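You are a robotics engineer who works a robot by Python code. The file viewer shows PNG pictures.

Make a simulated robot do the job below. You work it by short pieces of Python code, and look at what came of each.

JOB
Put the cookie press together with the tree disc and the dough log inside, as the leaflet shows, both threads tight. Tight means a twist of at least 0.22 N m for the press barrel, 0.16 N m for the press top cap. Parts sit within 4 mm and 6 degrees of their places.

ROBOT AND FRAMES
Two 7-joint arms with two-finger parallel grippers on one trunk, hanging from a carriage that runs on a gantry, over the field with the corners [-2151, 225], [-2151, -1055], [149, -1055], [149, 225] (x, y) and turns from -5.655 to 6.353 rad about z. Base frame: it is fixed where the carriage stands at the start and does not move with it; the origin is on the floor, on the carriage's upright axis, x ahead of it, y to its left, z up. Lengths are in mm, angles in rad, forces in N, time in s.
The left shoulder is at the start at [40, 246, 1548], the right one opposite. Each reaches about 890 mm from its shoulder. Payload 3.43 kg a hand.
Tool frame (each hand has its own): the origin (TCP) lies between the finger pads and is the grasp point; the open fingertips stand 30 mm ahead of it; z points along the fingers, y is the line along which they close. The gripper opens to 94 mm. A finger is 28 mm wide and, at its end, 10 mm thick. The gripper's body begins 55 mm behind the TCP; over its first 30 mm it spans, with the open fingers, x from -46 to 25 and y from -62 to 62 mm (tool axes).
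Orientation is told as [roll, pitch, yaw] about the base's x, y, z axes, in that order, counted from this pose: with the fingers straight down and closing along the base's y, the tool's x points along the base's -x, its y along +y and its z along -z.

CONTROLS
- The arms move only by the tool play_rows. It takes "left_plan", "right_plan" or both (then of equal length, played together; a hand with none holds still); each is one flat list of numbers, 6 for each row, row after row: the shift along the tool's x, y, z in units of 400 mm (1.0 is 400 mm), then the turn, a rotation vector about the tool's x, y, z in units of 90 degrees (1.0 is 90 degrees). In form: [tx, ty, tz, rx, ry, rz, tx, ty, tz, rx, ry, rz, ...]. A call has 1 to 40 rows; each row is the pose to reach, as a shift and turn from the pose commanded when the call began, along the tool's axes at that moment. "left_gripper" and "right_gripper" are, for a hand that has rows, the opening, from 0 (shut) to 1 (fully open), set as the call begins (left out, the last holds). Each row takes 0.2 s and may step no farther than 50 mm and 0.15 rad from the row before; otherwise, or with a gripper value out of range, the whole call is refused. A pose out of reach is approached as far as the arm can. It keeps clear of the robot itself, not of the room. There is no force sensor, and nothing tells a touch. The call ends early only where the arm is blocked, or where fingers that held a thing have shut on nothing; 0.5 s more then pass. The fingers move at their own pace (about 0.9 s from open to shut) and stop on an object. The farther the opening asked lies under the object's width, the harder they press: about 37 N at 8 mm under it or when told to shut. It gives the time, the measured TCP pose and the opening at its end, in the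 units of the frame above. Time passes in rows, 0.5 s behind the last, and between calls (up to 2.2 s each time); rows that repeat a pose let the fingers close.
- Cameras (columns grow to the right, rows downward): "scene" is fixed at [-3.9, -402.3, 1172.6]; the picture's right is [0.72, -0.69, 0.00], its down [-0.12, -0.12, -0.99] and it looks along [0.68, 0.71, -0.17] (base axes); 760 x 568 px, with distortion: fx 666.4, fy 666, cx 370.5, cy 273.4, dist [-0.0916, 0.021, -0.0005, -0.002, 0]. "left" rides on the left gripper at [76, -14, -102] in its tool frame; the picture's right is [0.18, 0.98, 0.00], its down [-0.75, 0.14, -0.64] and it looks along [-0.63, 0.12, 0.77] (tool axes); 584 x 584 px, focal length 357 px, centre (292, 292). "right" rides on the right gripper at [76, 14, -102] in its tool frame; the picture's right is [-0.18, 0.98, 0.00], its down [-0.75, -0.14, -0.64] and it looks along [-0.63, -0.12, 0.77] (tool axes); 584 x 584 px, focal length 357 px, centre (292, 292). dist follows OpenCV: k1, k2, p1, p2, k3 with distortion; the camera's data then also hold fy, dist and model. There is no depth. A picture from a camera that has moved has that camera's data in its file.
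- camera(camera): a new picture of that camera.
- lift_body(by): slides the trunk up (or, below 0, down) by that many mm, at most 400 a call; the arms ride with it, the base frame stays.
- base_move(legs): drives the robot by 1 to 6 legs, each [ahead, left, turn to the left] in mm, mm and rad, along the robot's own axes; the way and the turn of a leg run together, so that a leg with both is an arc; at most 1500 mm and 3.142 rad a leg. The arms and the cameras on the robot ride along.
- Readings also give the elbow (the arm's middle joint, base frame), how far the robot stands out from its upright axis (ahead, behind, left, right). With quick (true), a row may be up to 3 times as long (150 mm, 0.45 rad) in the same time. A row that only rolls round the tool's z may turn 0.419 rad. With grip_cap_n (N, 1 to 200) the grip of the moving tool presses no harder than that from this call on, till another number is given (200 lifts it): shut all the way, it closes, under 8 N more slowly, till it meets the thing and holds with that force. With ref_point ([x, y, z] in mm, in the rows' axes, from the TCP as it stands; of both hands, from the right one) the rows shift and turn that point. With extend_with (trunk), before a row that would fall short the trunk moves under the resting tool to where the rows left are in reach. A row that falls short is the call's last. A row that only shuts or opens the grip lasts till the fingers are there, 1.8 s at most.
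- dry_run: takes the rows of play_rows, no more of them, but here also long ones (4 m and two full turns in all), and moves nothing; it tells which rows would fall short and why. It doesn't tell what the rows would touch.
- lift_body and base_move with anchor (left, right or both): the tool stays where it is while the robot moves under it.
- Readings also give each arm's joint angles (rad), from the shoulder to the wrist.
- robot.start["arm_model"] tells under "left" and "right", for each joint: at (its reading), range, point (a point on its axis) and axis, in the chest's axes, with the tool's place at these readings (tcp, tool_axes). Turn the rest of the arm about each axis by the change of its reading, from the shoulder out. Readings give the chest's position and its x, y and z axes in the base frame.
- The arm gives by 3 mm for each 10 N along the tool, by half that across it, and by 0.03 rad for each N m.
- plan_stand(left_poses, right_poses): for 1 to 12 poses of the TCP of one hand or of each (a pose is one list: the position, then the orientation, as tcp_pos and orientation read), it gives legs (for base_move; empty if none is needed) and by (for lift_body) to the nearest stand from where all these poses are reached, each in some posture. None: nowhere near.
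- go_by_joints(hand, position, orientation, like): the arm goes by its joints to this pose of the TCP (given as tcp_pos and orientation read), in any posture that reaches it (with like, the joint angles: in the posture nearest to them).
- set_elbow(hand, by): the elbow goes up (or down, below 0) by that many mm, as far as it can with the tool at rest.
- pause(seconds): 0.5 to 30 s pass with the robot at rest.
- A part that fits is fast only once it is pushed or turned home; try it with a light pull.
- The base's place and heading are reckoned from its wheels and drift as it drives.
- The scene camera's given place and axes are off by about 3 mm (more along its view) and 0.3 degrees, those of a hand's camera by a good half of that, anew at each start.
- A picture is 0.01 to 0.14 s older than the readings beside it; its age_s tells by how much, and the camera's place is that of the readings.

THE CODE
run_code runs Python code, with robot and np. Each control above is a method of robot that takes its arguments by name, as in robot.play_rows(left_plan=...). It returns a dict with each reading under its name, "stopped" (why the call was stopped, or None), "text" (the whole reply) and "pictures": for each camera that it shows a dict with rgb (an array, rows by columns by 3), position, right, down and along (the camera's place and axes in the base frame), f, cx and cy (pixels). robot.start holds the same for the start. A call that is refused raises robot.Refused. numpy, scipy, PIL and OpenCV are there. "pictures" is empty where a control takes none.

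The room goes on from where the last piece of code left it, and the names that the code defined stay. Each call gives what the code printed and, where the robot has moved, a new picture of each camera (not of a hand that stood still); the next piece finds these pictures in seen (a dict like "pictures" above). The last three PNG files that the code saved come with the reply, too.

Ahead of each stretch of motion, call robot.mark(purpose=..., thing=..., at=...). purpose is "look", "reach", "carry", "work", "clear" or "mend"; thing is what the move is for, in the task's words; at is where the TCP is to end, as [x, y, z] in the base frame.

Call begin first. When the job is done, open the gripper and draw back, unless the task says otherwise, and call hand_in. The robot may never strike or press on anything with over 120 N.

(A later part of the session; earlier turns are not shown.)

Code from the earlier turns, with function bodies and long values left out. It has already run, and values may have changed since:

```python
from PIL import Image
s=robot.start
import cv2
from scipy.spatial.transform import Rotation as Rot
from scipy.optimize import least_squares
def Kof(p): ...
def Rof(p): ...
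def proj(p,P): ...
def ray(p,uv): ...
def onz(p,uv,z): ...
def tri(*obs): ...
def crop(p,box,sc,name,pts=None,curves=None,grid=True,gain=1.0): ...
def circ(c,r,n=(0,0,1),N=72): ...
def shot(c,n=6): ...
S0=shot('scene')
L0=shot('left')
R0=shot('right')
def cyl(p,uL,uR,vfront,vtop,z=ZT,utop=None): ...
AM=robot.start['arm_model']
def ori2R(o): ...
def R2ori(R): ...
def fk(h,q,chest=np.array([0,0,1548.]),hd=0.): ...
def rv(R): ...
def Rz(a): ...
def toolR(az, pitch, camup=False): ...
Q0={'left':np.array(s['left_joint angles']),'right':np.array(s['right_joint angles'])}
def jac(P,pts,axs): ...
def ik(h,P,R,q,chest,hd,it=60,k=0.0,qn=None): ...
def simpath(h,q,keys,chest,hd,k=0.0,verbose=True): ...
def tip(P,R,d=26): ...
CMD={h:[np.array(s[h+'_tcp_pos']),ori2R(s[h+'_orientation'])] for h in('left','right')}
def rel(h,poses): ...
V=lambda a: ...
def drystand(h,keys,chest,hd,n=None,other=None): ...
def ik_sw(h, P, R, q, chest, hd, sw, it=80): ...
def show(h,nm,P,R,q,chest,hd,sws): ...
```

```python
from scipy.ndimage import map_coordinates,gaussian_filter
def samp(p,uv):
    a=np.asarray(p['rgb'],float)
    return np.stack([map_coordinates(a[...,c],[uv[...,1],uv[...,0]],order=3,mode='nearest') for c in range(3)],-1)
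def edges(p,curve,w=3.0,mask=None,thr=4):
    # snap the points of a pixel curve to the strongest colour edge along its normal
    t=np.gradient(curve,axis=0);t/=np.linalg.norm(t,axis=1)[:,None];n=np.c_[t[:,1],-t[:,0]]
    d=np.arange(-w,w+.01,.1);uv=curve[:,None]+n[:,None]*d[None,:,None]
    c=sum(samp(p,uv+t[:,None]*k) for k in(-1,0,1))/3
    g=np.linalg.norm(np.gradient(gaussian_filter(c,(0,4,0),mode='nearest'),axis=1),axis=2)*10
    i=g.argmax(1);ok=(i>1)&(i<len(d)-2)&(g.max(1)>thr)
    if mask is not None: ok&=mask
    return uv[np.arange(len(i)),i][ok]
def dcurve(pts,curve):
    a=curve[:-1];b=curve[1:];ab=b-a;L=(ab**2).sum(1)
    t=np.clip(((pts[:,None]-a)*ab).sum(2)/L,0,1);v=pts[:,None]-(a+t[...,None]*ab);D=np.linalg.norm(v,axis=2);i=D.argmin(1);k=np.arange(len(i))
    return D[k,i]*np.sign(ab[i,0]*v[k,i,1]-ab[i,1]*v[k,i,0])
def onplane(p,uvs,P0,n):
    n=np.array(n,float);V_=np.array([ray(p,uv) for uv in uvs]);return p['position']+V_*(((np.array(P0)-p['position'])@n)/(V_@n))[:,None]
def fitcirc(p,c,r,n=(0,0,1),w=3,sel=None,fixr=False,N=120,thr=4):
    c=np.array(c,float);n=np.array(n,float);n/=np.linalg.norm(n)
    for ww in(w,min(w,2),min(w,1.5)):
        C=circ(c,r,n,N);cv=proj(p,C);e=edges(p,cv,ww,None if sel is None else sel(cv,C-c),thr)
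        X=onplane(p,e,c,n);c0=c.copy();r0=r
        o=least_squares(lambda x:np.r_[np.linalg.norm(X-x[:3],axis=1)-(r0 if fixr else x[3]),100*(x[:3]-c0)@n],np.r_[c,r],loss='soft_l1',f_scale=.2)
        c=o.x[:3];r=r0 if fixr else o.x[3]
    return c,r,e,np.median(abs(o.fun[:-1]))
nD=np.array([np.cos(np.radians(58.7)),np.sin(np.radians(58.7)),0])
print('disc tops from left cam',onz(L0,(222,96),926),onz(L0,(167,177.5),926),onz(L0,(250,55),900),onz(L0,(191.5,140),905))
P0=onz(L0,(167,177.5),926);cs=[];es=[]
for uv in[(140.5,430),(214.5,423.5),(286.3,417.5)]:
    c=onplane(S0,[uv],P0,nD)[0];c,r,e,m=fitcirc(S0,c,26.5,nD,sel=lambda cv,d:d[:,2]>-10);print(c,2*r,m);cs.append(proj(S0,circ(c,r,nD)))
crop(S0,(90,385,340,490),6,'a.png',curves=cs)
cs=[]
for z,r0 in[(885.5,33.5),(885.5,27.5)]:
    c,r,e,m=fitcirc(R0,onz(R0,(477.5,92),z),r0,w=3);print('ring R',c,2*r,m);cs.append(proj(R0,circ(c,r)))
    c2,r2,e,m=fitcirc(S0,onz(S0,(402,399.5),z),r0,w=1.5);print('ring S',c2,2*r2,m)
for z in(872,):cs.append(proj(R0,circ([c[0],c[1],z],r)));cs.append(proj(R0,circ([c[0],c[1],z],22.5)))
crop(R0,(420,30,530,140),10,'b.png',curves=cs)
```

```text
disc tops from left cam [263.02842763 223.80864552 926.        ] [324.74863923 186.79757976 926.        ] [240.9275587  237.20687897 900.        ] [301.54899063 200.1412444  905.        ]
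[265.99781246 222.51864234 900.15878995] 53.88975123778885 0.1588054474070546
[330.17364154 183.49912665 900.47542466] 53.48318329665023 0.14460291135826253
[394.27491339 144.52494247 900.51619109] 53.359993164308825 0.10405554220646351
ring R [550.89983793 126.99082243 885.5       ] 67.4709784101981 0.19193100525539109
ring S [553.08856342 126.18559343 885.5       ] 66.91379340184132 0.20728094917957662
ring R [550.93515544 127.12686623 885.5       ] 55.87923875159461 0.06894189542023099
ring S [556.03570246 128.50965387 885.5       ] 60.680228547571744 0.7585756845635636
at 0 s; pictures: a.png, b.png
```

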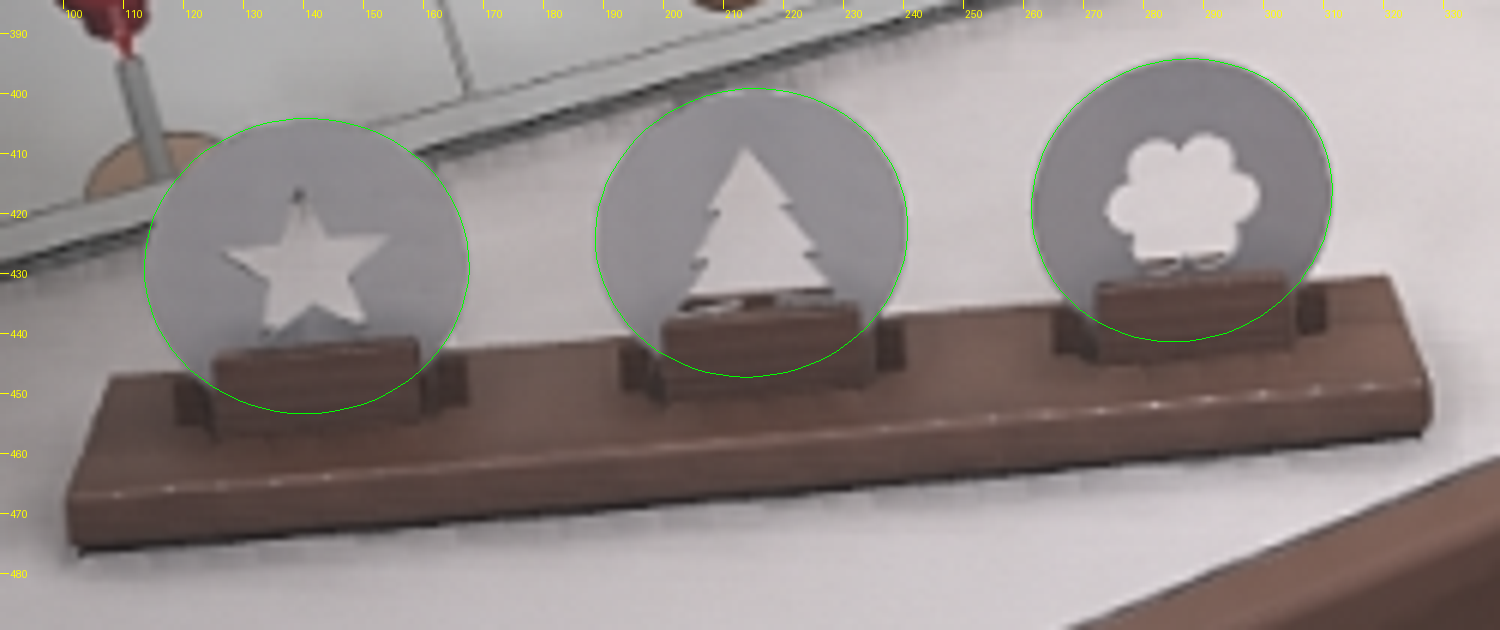

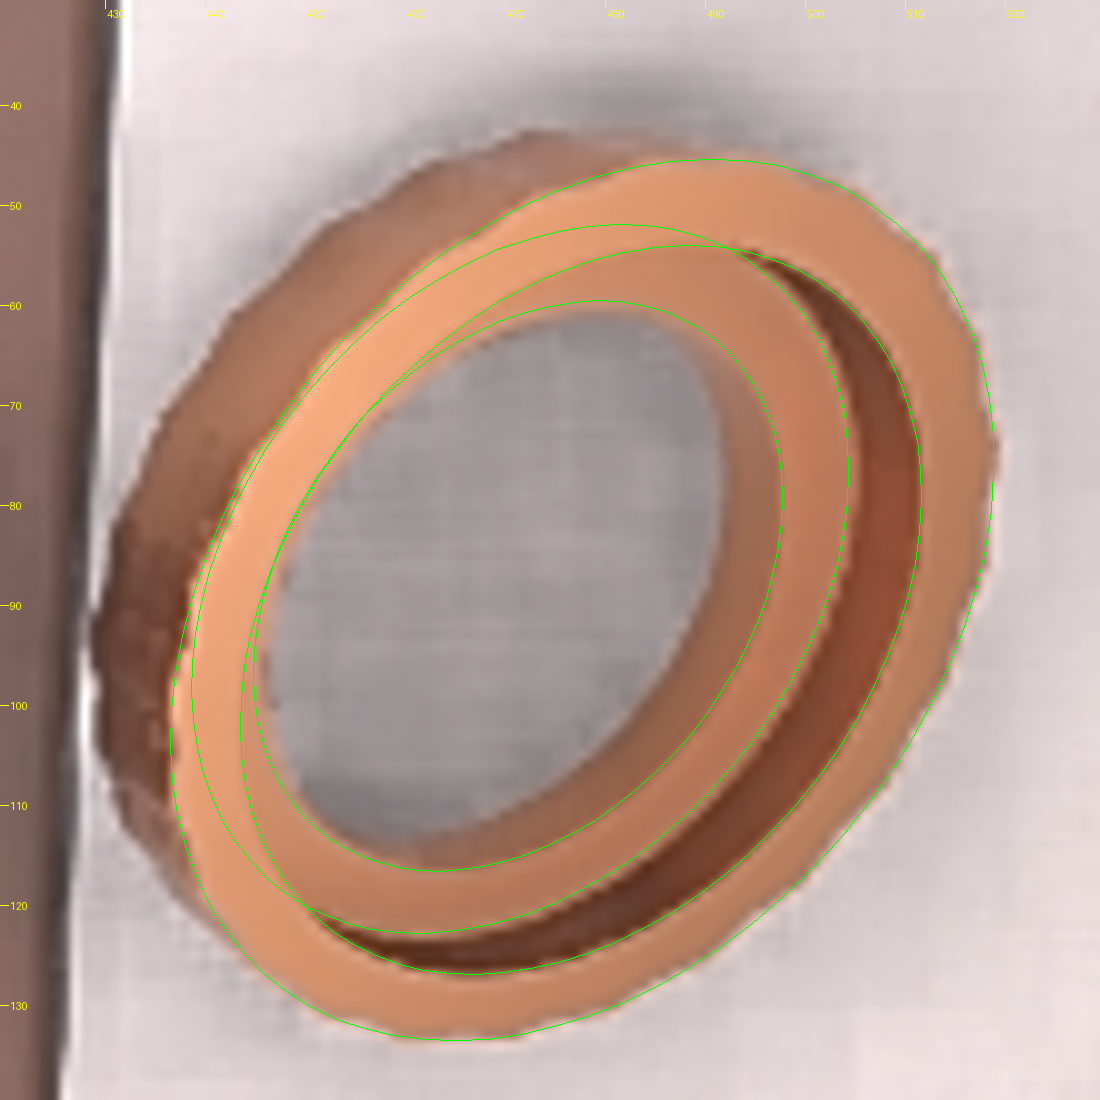

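```python
LOG=[]
def st(r,hands=('left','right')):
    global LAST;LAST=r;LOG.append(r)
    print('t',r['clock'],'stopped',r['stopped'],'chest',r['chest position'],'base',r['robot x, y, heading'])
    for h in hands:
        e=np.array(r[h+'_tcp_pos'])-CMD[h][0];er=rv(ori2R(r[h+'_orientation'])@CMD[h][1].T)
        print(' ',h,r[h+'_tcp_pos'],r[h+'_orientation'],'w',r[h+'_grip_width'],'err',np.round(e,1),np.round(er,3),'q',r[h+'_joint angles'],'elb',r[h+'_elbow'])
def sync(r,hands=('left','right')):
    for h in hands: CMD[h]=[np.array(r[h+'_tcp_pos']),ori2R(r[h+'_orientation'])]
def stand(r=None):
    r=r or LAST;a=np.array(r['chest axes'])[0];return np.array(r['chest position']),np.arctan2(a[1],a[0])
A=toolR(58.7,30);DISC=np.array([330.2,183.5,900.5]);GD=np.array([-7,0,25.])
robot.mark(purpose='reach',thing='tree disc',at=[float(x) for x in DISC-A@GD])
r=robot.base_move(legs=[[144,29.8,-0.27]]);sync(r);st(r);print(r['text'])
```

```text
t 1.6 stopped None chest [145.7, 9.7, 1548.2] base [143.2, 10.1, -0.263]
  left [489.5, 200.3, 1081.3] [0.0, 0.0, -0.262] w 93.9 err [0. 0. 0.] [0. 0. 0.] q [-0.431, -0.103, 0.154, 2.217, -0.136, -1.777, -0.049] elb [132.2, 237.5, 1227.7]
  right [653.9, -158.6, 1130.5] [0.001, 0.001, -0.263] w 94.2 err [0. 0. 0.] [0. 0. 0.] q [0.445, -0.162, -0.435, 1.353, 0.195, -1.827, 0.271] elb [299.3, -217.7, 1259.3]
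clock: 1.6
left_tcp_pos: [489.5, 200.3, 1081.3]
left_orientation: [0.0, 0.0, -0.262]
left_grip_width: 93.9
left_joint angles: [-0.431, -0.103, 0.154, 2.217, -0.136, -1.777, -0.049]
left_elbow: [132.2, 237.5, 1227.7]
right_tcp_pos: [653.9, -158.6, 1130.5]
right_orientation: [0.001, 0.001, -0.263]
right_grip_width: 94.2
right_joint angles: [0.445, -0.162, -0.435, 1.353, 0.195, -1.827, 0.271]
right_elbow: [299.3, -217.7, 1259.3]
trunk travel left (down, up): [-781.0, 0.0]
robot x, y, heading: [143.2, 10.1, -0.263]
stands out: [581.0, 140.0, 334.0, 312.0]
chest position: [145.7, 9.7, 1548.2]
chest axes: [[0.966, -0.2587, 0.0001], [0.2587, 0.966, -0.0001], [0.0, 0.0001, 1.0]]
at 2 s; pictures: scene, right, left
```

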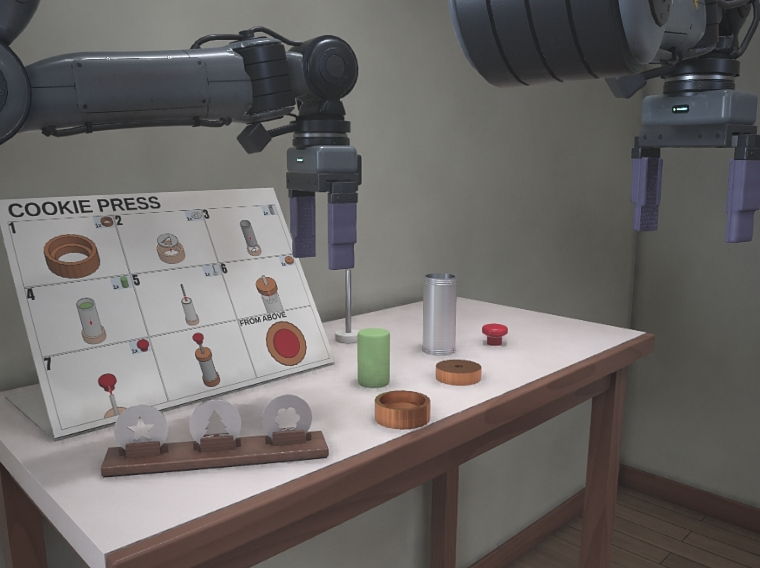

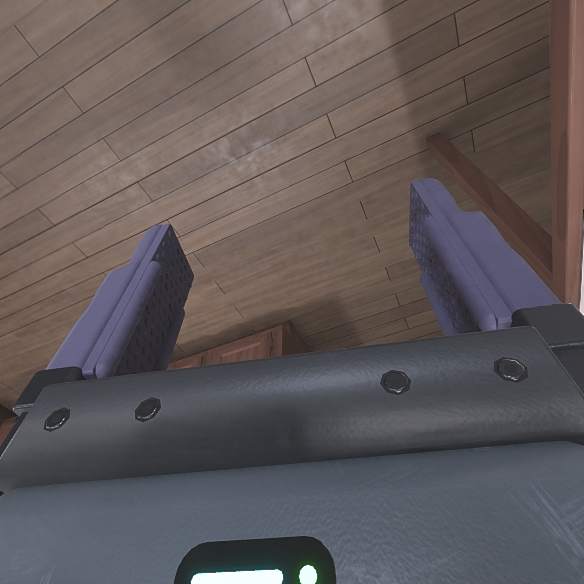

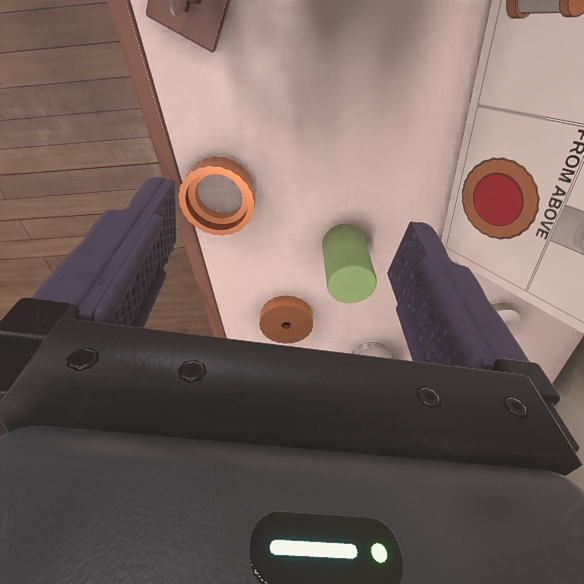

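```python
S1=shot('scene');L1=shot('left')
for r0 in(33.5,28):
    c,r,e,m=fitcirc(L1,onz(L1,(216,201),886),r0);print('ring',c,2*r,m)
c,r,e,m=fitcirc(L1,onz(L1,(351.5,285),936),22);print('dough',c,2*r,m)
c,r,e,m=fitcirc(L1,onz(L1,(286.5,325),880.5),32.5);print('cap',c,2*r,m)
c,r,e,m=fitcirc(L1,c,6,w=2,N=40);print('caphole',c,2*r,m)
print(tri((S1,(457.9,365.7)),(L1,proj(L1,c)[0])))
# rectify leaflet
src=np.float32([[-15,199],[274,188],[334,362],[54,438]]);dst=np.float32([[0,0],[1470,0],[1470,1040],[0,1040]])
Image.fromarray(cv2.warpPerspective(np.clip(S1['rgb']*1.3,0,255).astype(np.uint8),cv2.getPerspectiveTransform(src,dst),(1470,1040),flags=cv2.INTER_CUBIC)).save('a.png')
def path(h,keys,step=45,ast=0.14,n=None,smooth=True):
    # poses from CMD[h] through keys [(P,R),...], evenly spaced, easing at both ends
    ks=[tuple(CMD[h])]+[(np.array(P,float),R) for P,R in keys]
    L=[max(np.linalg.norm(b[0]-a[0])/step,np.linalg.norm(rv(b[1]@a[1].T))/ast,1e-6) for a,b in zip(ks,ks[1:])]
    cum=np.r_[0,np.cumsum(L)];T=cum[-1]
    n=n or (int(np.ceil(T+1)) if smooth and T>1.5 else int(np.ceil(T)))
    w=np.ones(n)
    if smooth and n>2: w[0]=w[-1]=.5
    out=[]
    for u in np.cumsum(w)/w.sum()*T:
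        i=min(np.searchsorted(cum,u-1e-9)-1,len(L)-1);t=(u-cum[i])/L[i];a,b=ks[i],ks[i+1]
        out.append((a[0]+t*(b[0]-a[0]),Rot.from_rotvec(t*rv(b[1]@a[1].T)).as_matrix()@a[1]))
    return out
def kwof(left,right):
    n=max(len(left or []),len(right or []));kw={}
    for h,p in(('left',left),('right',right)):
        if p: kw[h+'_plan']=rel(h,list(p)+[p[-1]]*(n-len(p)))
    return kw
def dry(left=None,right=None):
    t=robot.dry_run(**kwof(left,right))['text'];print('dry',len(left or []),len(right or []),t);return t.startswith('every')
def play(left=None,right=None,lg=None,rg=None,**k):
    kw=kwof(left,right)
    if lg is not None: kw['left_gripper']=float(np.clip(lg/94,0,1))
    if rg is not None: kw['right_gripper']=float(np.clip(rg/94,0,1))
    r=robot.play_rows(**kw,**k)
    for h,p in(('left',left),('right',right)):
        if p: CMD[h]=[np.array(p[-1][0],float),p[-1][1]]
    st(r,[h for h,p in(('left',left),('right',right)) if p])
    extra=[l for l in r['text'].split('\n') if l.split(':')[0] not in s]
    if extra: print('  !!',extra)
    return r
PG=DISC-A@GD;PRE=PG-A[:,2]*50
pl=path('left',[((790,275,1085),V(0))],n=14);pr=path('right',[(PRE,A)],n=14)
dry(pl,pr)
ch,hd=stand()
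simpath('left',LAST['left_joint angles'],[('b',(790,275,1085),V(0))],ch,hd)
B=toolR(70,60,1);M=toolR(58.7,45)@Rz(-np.pi/2);RING=np.array([551,127,886.])
keys=[('pre',PRE,A),('g',PG,A),('up',PG+[0,0,60],A),('mid',(420,110,1030),M),('over',RING+[0,0,120]-B@GD,B)]
simpath('right',LAST['right_joint angles'],keys,ch,hd)
dry(path('left',[((790,275,1085),V(0))],n=8),path('right',[k[1:] for k in keys],n=40))
```

```text
ring [550.03483141 126.74590673 886.        ] 66.88857280889849 0.18168538576578896
ring [550.28635317 126.61680918 886.        ] 55.01081901254387 0.19949161077006394
dough [614.33200289 243.83705755 936.        ] 42.87344974495835 0.11316575634974058
cap [715.91169705 175.10223442 880.5       ] 64.31008264478739 0.1456878657230618
caphole [716.07446727 175.12207264 880.5       ] 11.10596150721223 0.006754466636694545
(array([718.45415003, 174.42931178, 879.67305589]), [array([-0.6,  0.6]), array([-0.4,  0.9])])
dry 14 14 left hand would fall short: row 2, 3, 4, 5, 6, 7, 8, 9, 10, 11, 12, 13, 14 (row 2: the arm would meet the robot's body; short by 26.0 mm and 0.017 rad; another posture of the arm reaches the last pose; with extend_with the robot looks for a place from which the rows are in reach)
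b          [ 0.45  0.15  0.31  1.23 -0.04 -1.7  -0.04] err 0.0 0.0 mx 0 marg 0.31 elb [ 429.  250. 1260.] px [249.  81. 441.  91.]
pre        [-0.42  0.13 -0.85  1.4  -0.26 -0.09 -0.41] err 0.0 0.0 mx 0 marg 0.53 elb [   1. -229. 1230.] px [-237. -134.  203.  379.]
g          [-0.33  0.   -0.87  1.18 -0.24 -0.03 -0.44] err 0.0 0.0 mx 0 marg 0.4 elb [  40. -192. 1221.] px [-48. -17. 206. 393.]
up         [-0.42  0.06 -0.87  1.46 -0.23 -0.2  -0.42] err 0.0 0.0 mx 0 marg 0.47 elb [   6. -205. 1229.] px [-206.  -91.  202.  314.]
mid        [ 0.13  0.25 -1.24  1.71 -0.23 -0.71 -1.3 ] err 0.0 0.0 mx 0 marg 0.65 elb [ 159. -306. 1217.] px [566.  -9. 347. 170.]
over       [ 0.84 -0.05 -1.58  1.22 -0.75 -0.45 -2.18] err 0.0 0.0 mx 0 marg 0.35 elb [ 376. -257. 1324.] px [ 698. -124.  448.  136.]
dry 8 40 left hand would fall short: row 1, 2, 3, 4, 5, 6, 7, 8, 9, 10, 11, 12, 13, 14, 15, 16, 17, 18, 19, 20, 21, 22, 23, 24, 25, 26, 27, 28, 29, 30, 31, 32, 33, 34, 35, 36, 37, 38, 39, 40 (row 1: the arm would meet the robot's body; short by 14.0 mm and 0.017 rad; another posture of the arm reaches the last pose; with extend_with the robot looks for a place from which the rows are in reach)
right hand would fall short: row 29 (row 29: the arm would meet the robot's body; short by 5.0 mm and 3.403 rad; another posture of the arm reaches the last pose; with extend_with the robot looks for a place from which the rows are in reach)
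at 2 s; pictures: scene, a.png
```

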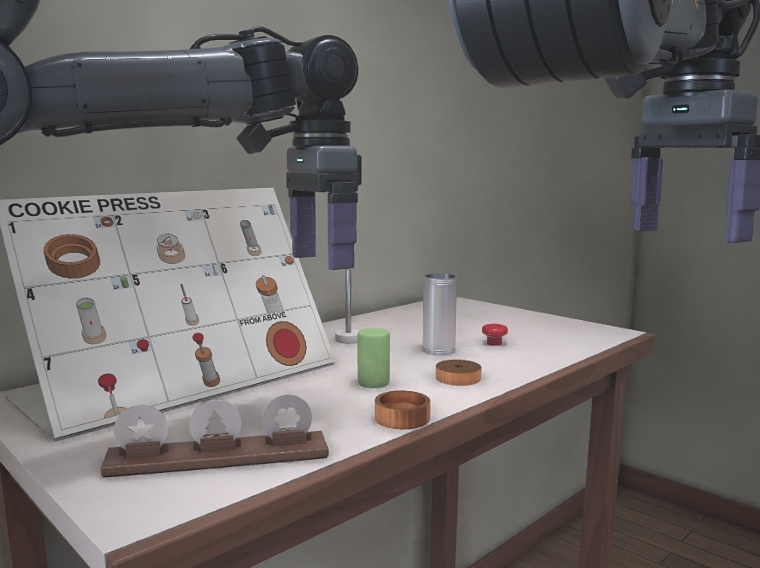

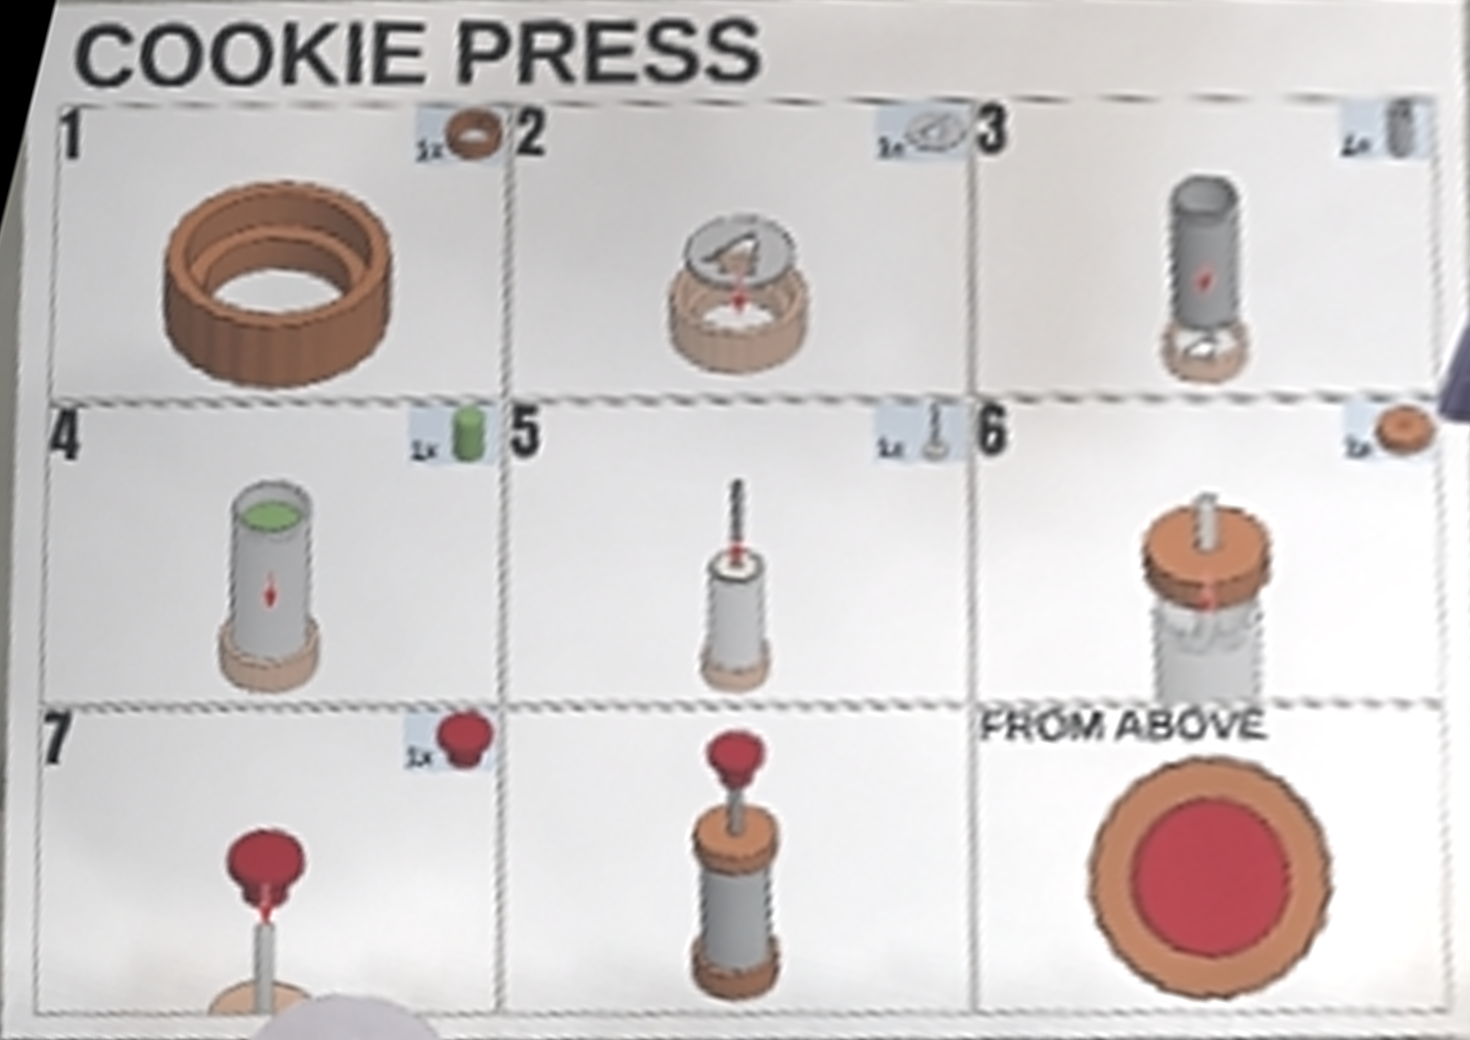

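```python
def rel(h,poses):
    p0,r0=CMD[h];o=[];prev=np.zeros(3)
    for P,R in poses:
        w=rv(r0.T@R);a=np.linalg.norm(w)
        if a>1e-6: w=min([w/a*(a+2*np.pi*k) for k in(-2,-1,0,1)],key=lambda x:np.linalg.norm(x-prev))
        prev=w;o+=list(r0.T@(np.array(P,float)-p0)/400)+list(w/(np.pi/2))
    return [float(x) for x in o]
def bez(h,ctrl,R,N=24,w=None):
    # keys on a Bezier curve from CMD[h], turning evenly to R (or by the base-frame rotation vector w)
    p0,r0=CMD[h];C=[p0]+[np.array(c,float) for c in ctrl];w=rv(R@r0.T) if w is None else np.array(w,float);pts=[]
    for t in np.linspace(0,1,N+1):
        Q=C
        while len(Q)>1:Q=[a+(b-a)*t for a,b in zip(Q,Q[1:])]
        pts.append(Q[0])
    L=np.cumsum(np.linalg.norm(np.diff(pts,axis=0),axis=1));L/=L[-1]
    return [(p,Rot.from_rotvec(w*t).as_matrix()@r0) for p,t in zip(pts[1:],L)]
BAR=np.array([803,285,988.])
pl=path('left',bez('left',[(660,165,1100),(803,285,1135)],V(146)),n=22)
pr=path('right',bez('right',[PRE-A[:,2]*120+[40,0,0],PRE],A),n=22)
ok=dry(pl,pr)
if ok:
    robot.mark(purpose='reach',thing='tree disc (right hand) and press barrel (left hand)',at=[float(x) for x in PG])
    r=play(pl,pr,lg=76,rg=65)
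```

```text
dry 22 22 every row is in reach
t 6.4 stopped None chest [146.2, 9.7, 1548.6] base [145.7, 8.6, -0.263]
  left [799.6, 286.3, 1135.7] [-0.003, 0.001, 2.554] w 75.8 err [-3.4  1.3  0.7] [ 0.002 -0.003  0.006] q [0.536, 0.243, 0.059, 1.206, 0.757, -1.829, 1.897] elb [459.1, 268.1, 1283.7]
  right [292.1, 123.8, 932.0] [-0.008, -1.049, 1.031] w 64.9 err [-2.5 -1.2  0.1] [-0.001 -0.004 -0.   ] q [-0.45, 0.112, -0.796, 1.401, -0.297, -0.087, -0.461] elb [-7.5, -216.3, 1234.2]
  !! ["left joints allow a turn about the tool's z of: [2.443, -1.571]", "right joints allow a turn about the tool's z of: [1.222, -3.84]"]
at 6 s; pictures: scene, right, left
```

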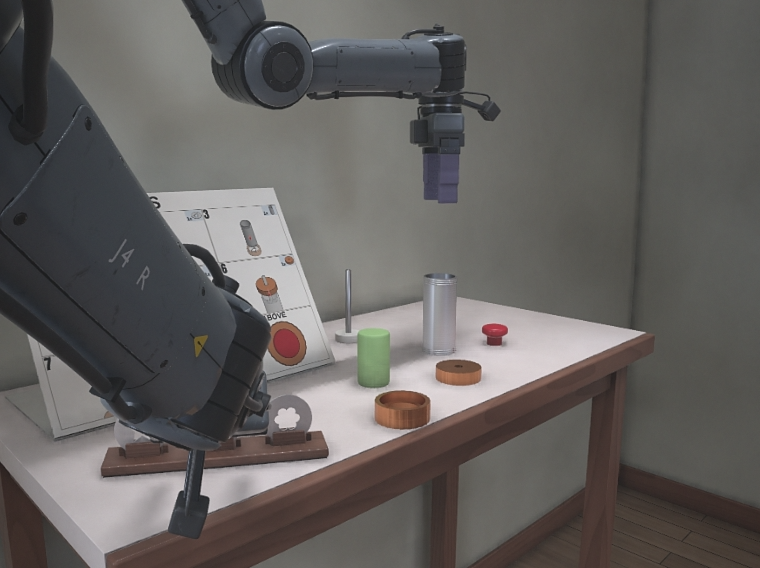

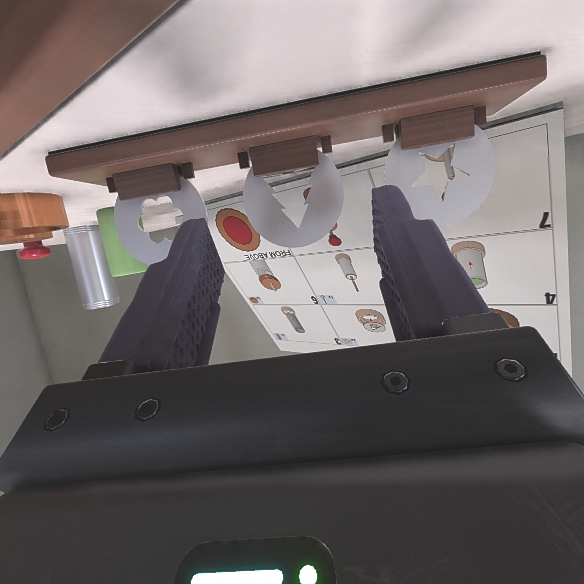

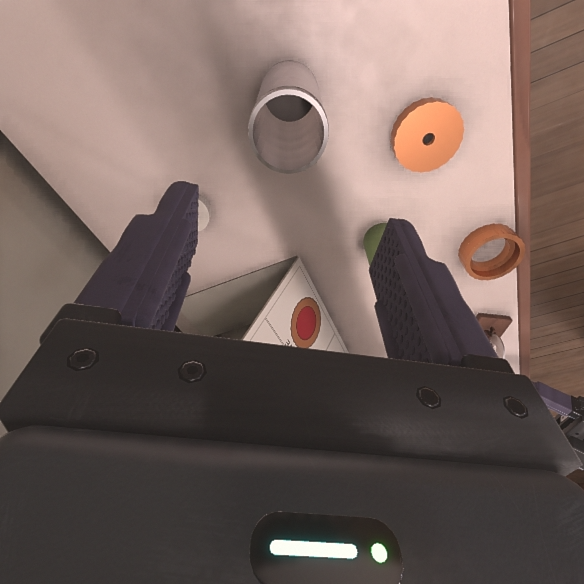

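```python
def now():
    r=robot.camera(camera='scene');return r
r=now();print(r['text'])
R2=shot('right');L2=shot('left');S2=shot('scene')
def pose(h,r=None):
    r=r or LAST;return np.array(r[h+'_tcp_pos']),ori2R(r[h+'_orientation'])
cs=[]
for c0 in([266,222.5,900.3],DISC,[394.3,144.5,900.5]):
    c,rr,e,m=fitcirc(R2,np.array(c0)-1.25*nD,26.6,nD,w=5,sel=lambda cv,d:d[:,2]>-12);print(c+1.25*nD,2*rr,m);cs.append(proj(R2,circ(c,rr,nD)))
def fingers(p,h,r=None,w=None):
    r=r or LAST;P,R=pose(h,r);w=w or r[h+'_grip_width']
    return [proj(p,P+np.array([[14,sg*w/2,0],[14,sg*w/2,30],[-14,sg*w/2,30],[-14,sg*w/2,0]])@R.T) for sg in(1,-1)]
crop(R2,(100,80,510,330),4,'a.png',curves=cs+fingers(R2,'right'),gain=1.2)
crop(L2,(140,50,530,300),4,'b.png',curves=fingers(L2,'left'),gain=1.2)
```

```text
taken
[264.47271088 223.42860634 899.68151656] 54.880143861264614 0.15932395268449184
[329.45851731 183.95082854 899.62957518] 54.346067636835954 0.05463325120848772
[394.36877959 144.45818135 899.53973663] 54.26891348632887 0.14331211845678737
at 6 s; pictures: a.png, b.png
```

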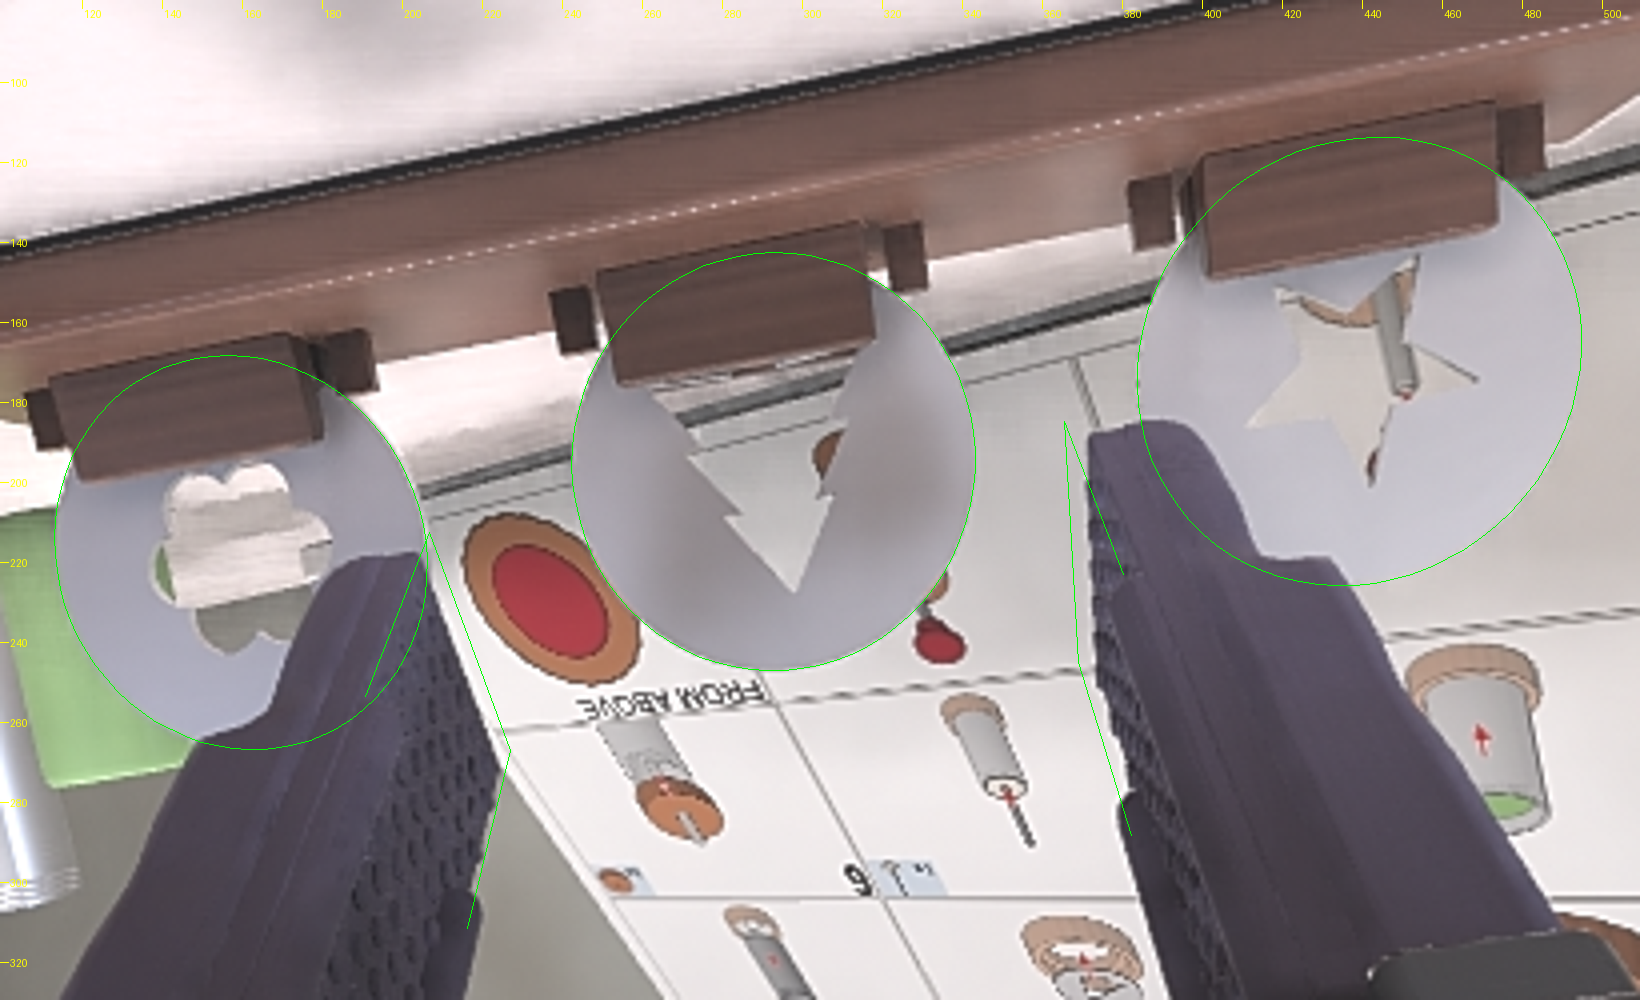

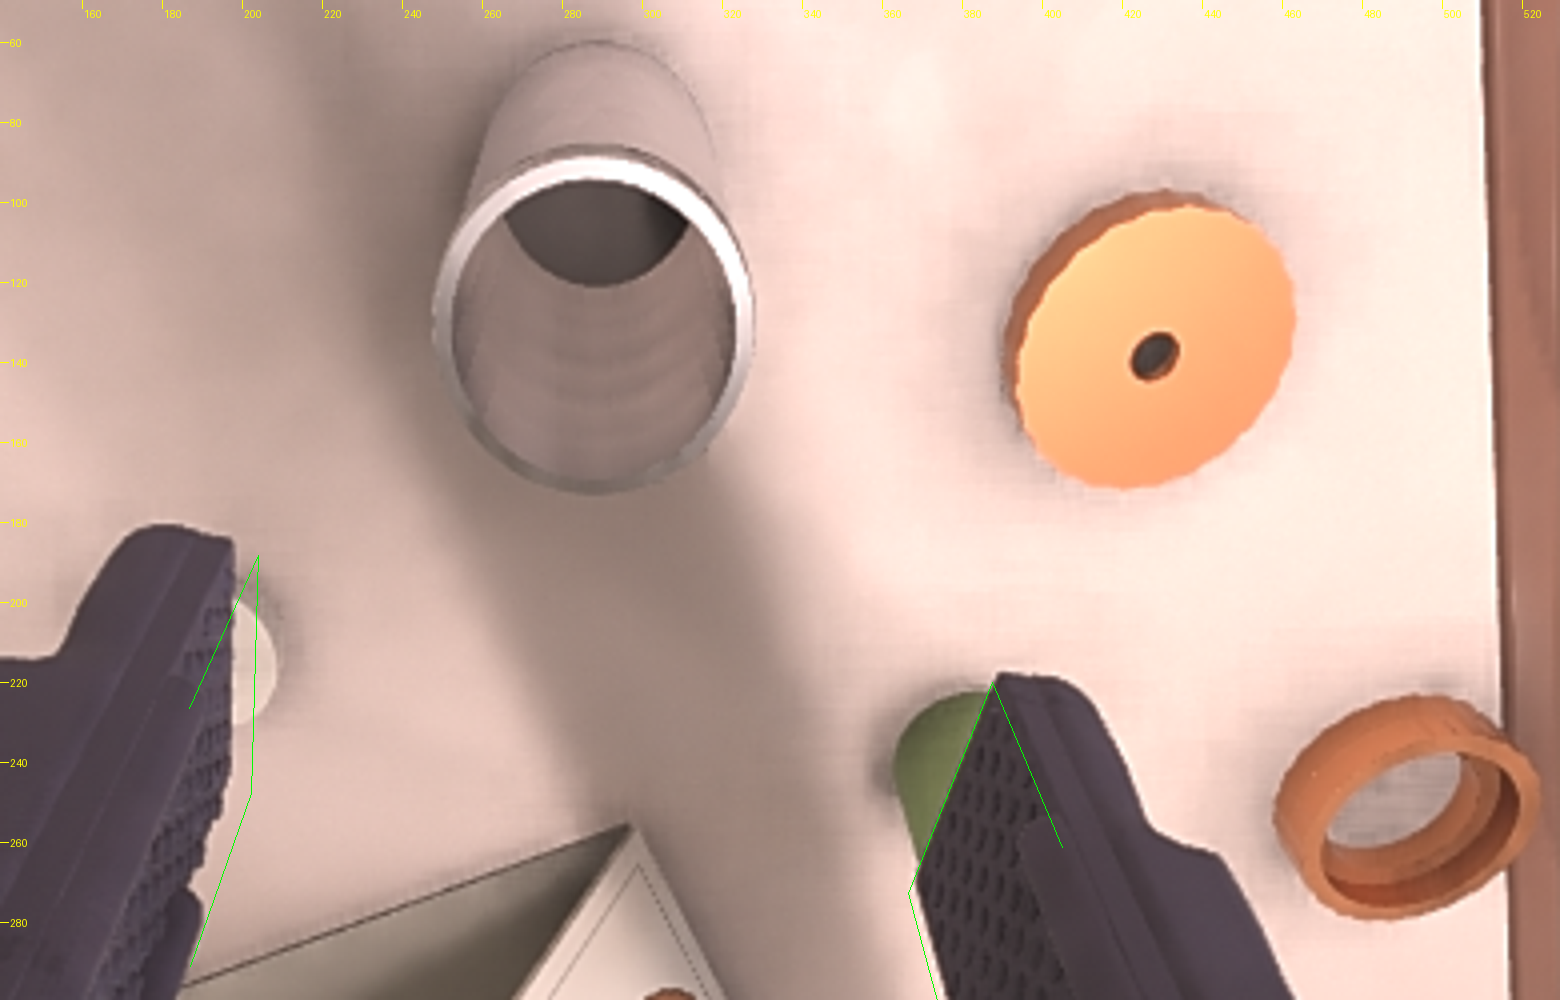

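```python
def multi(items,name,sc=10,gain=2.0,cols=4):
    ims=[]
    for it in items:
        crop(it[0],it[1],sc,'_t.jpg',gain=gain,curves=it[2] if len(it)>2 else None);ims.append(Image.open('_t.jpg').copy())
    W=max(i.width for i in ims);H=max(i.height for i in ims);o=Image.new('RGB',(W*min(cols,len(ims)),H*((len(ims)-1)//cols+1)))
    for k,i in enumerate(ims):o.paste(i,(W*(k%cols),H*(k//cols)))
    o.save(name)
multi([(R2,(190,205,240,325)),(R2,(355,175,405,295)),(R0,(155,210,205,330)),(R0,(395,170,445,290))],'a.png',sc=8,gain=1.8)
multi([(L2,(170,170,220,290)),(L2,(355,205,405,325)),(L0,(145,170,195,290)),(L0,(375,210,425,330))],'b.png',sc=8,gain=1.8)
multi([(R2,(36,400,76,440)),(R2,(128,390,168,430)),(R2,(376,362,416,402)),(R2,(491,350,531,390)),(L2,(62,339,102,379)),(L2,(172,351,212,391)),(L2,(408,377,448,417)),(L2,(495,387,535,427))],'c.png',sc=8,gain=2.5)
```

```text
at 6 s; pictures: a.png, b.png, c.png
```

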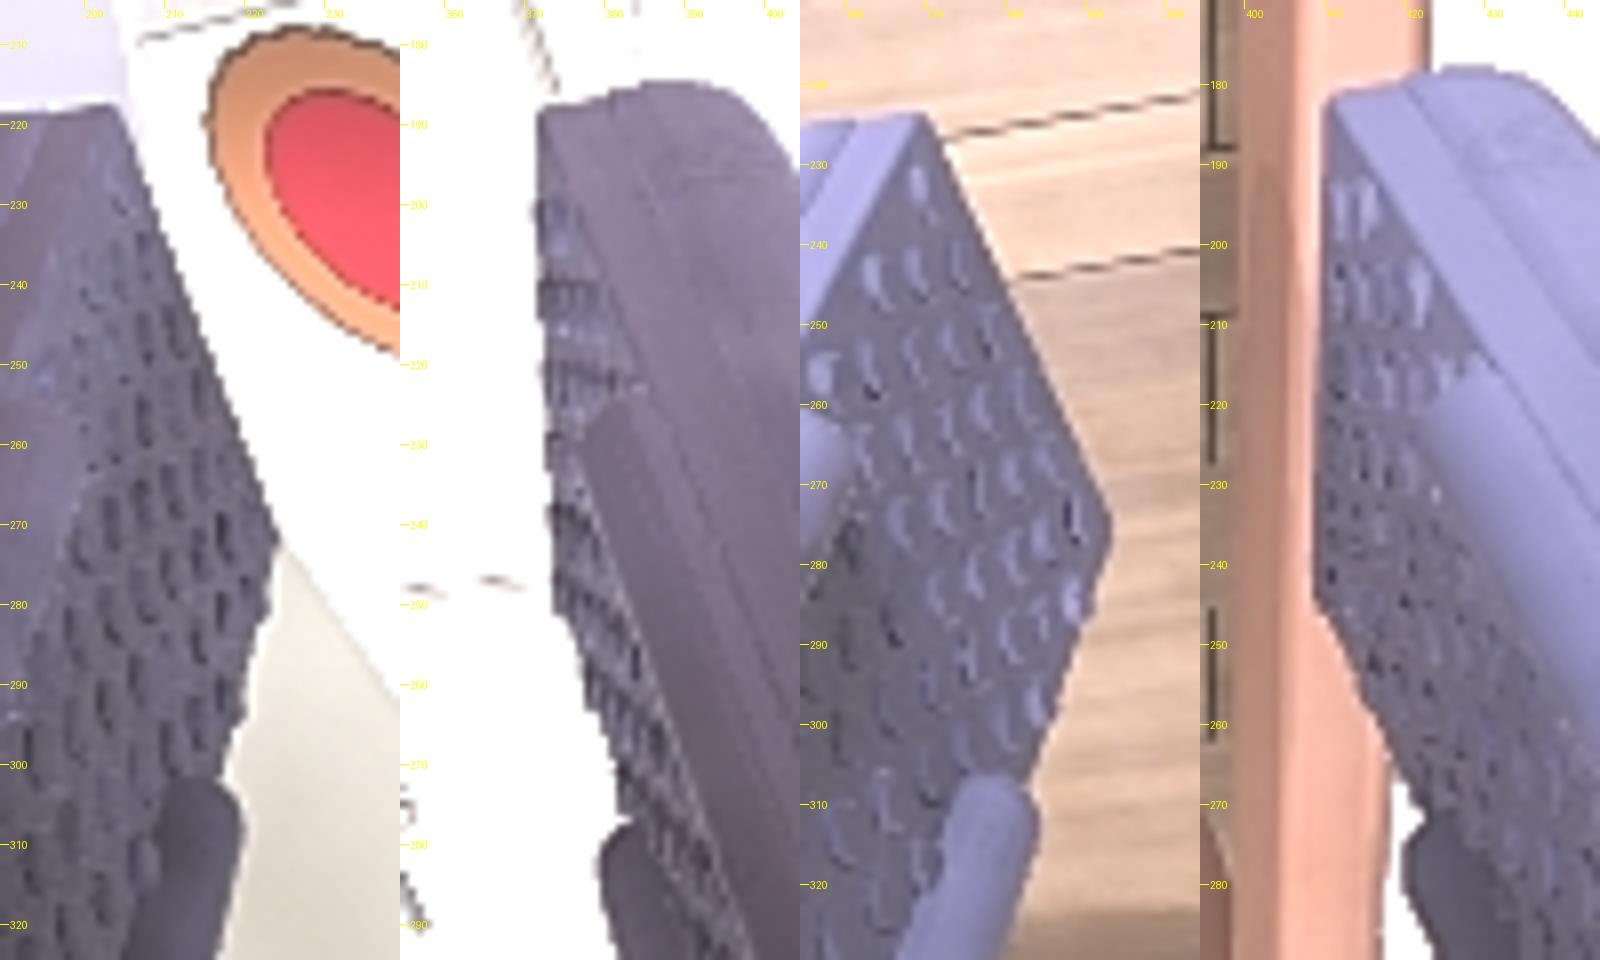

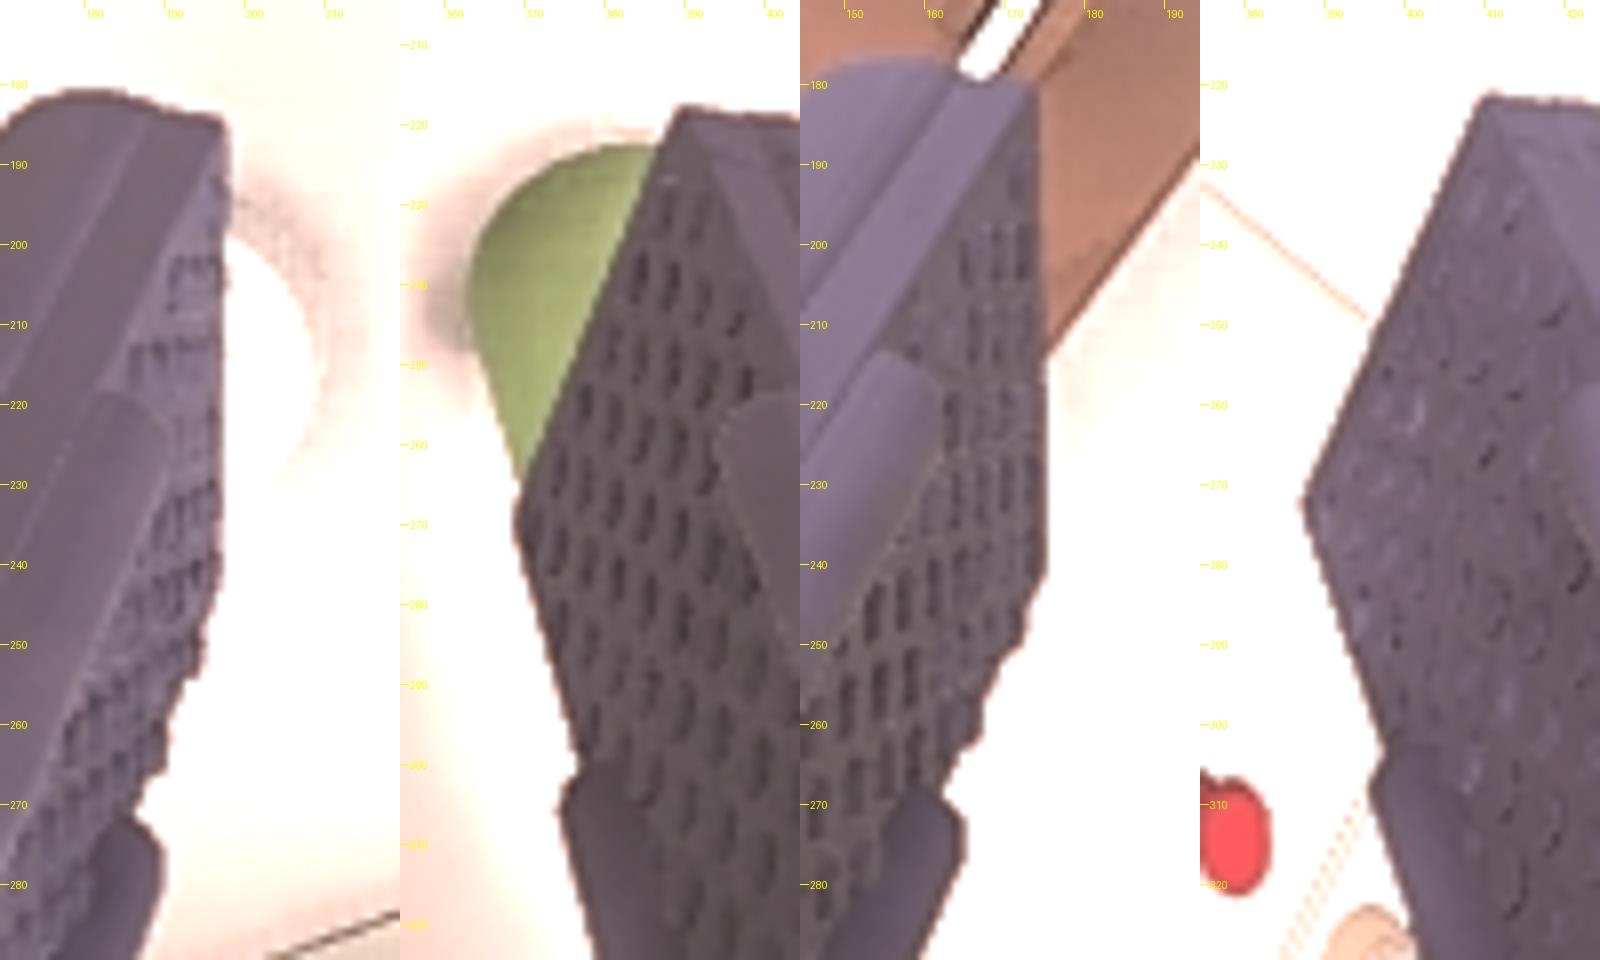

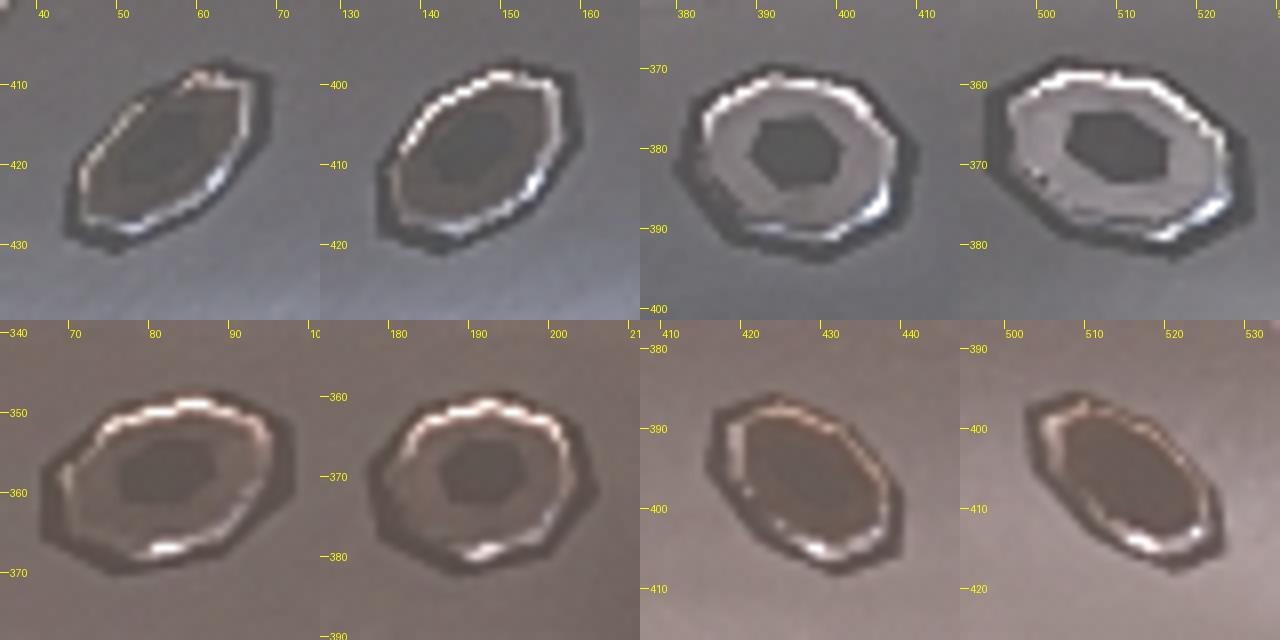

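```python
def tag(p,h,r): p['hand']=h;p['P'],p['R']=pose(h,r);p['w']=r[h+'_grip_width'];return p
for p,h,r in[(L0,'left',s),(R0,'right',s),(L1,'left',LOG[0]),(L2,'left',LOG[1]),(R2,'right',LOG[1])]:
    tag(p,h,r);print(h,np.round(p['R'].T@(p['position']-p['P']),2),np.round((Rof(p)@p['R']).ravel(),4))
def corr(p,d):
    # d: shift (mm) and turn (rad) in the camera's own axes
    q=dict(p);R=Rof(p);q['position']=p['position']+R.T@d[:3];R2_=cv2.Rodrigues(np.array(d[3:6],float))[0].T@R
    q['right'],q['down'],q['along']=R2_;return q
FO=[(R2,[(204,217.4),(224.3,272.3),(371.2,187.6),(373.7,250.3)]),(R0,[(169.5,223.6),(193.8,275.5),(409.8,181.3),(408.3,243.8)]),
    (L2,[(197.8,184.3),(197,243),(389.3,217.7),(368.7,269.5)]),(L0,[(174,180.2),(175.5,240),(409.8,221.3),(387,272.3)])]
SO={'right':[(56.3,419.0),(147.4,409.0),(394.9,381.7),(510.2,369.3)],'left':[(82.5,358.6),(191.8,370.9),(428.0,397.0),(514.9,406.7)]}
NOM={}
for h,ps in(('left',[L0,L1,L2]),('right',[R0,R2])):
    Rm=np.mean([Rof(p)@p['R'] for p in ps],0)
    NOM[h]=dict(position=np.mean([p['R'].T@(p['position']-p['P']) for p in ps],0),right=Rm[0],down=Rm[1],along=Rm[2],f=356.8,cx=292.,cy=292.)
def fres(dl,dr,g):
    a,zt,de,xs,zs,y1,y2=g;cam={'left':corr(NOM['left'],dl),'right':corr(NOM['right'],dr)};o=[]
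    for p,uv in FO:
        y=p['w']/2+de;o+=list((proj(cam[p['hand']],[[a,-y,zt],[-a,-y,zt],[a,y,zt],[-a,y,zt]])-uv).ravel()/0.5)
    for h in SO:o+=list((proj(cam[h],[[xs,-y2,zs],[xs,-y1,zs],[xs,y1,zs],[xs,y2,zs]])-SO[h]).ravel()/0.4)
    for d in(dl,dr):o+=list(d[:3]/1.5)+list(d[3:]/0.003)
    return o+[(zt-30)/.5,de/.7,(xs-25)/2]
o=least_squares(lambda x:fres(x[:6],x[6:12],x[12:]),np.r_[np.zeros(12),13,30,0,25,-62,22,38],x_scale='jac')
print(np.round(o.x,4),np.sqrt(np.mean(o.fun**2)));print(np.round(np.sqrt(np.diag(np.linalg.inv(o.jac.T@o.jac))),4))
XF=o.x
```

```text
left [  76.49  -13.28 -102.32] [ 0.1822  0.9833 -0.0005 -0.7543  0.1395 -0.6415 -0.6307  0.1173  0.7671]
right [  76.61   13.32 -102.8 ] [-0.1831  0.9831  0.     -0.7539 -0.1404 -0.6419 -0.631  -0.1176  0.7668]
left [  77.59  -14.9  -103.1 ] [ 0.1843  0.9829 -0.0001 -0.7532  0.1412 -0.6424 -0.6314  0.1184  0.7664]
left [  77.93  -14.78 -103.78] [ 0.1831  0.9831 -0.0009 -0.7548  0.14   -0.6408 -0.6299  0.118   0.7677]
right [  75.64   14.81 -103.39] [-0.1837  0.983   0.0005 -0.7535 -0.1404 -0.6423 -0.6313 -0.1184  0.7665]
[  0.075    0.7575  -0.0038  -0.0031   0.0023   0.0004   0.0341  -1.0639   2.1241   0.003    0.0021  -0.0001  13.8414  29.7975   1.2504  24.1791 -64.9934  21.8397  39.863 ] 0.8529709541412965
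[0.238  0.4172 0.79   0.0021 0.0015 0.0009 0.2365 0.4134 0.7778 0.0021 0.0016 0.0009 0.0947 0.4707 0.2283 0.5079 0.6727 0.2313 0.4131]
at 6 s; pictures: none, as the robot has not moved
```

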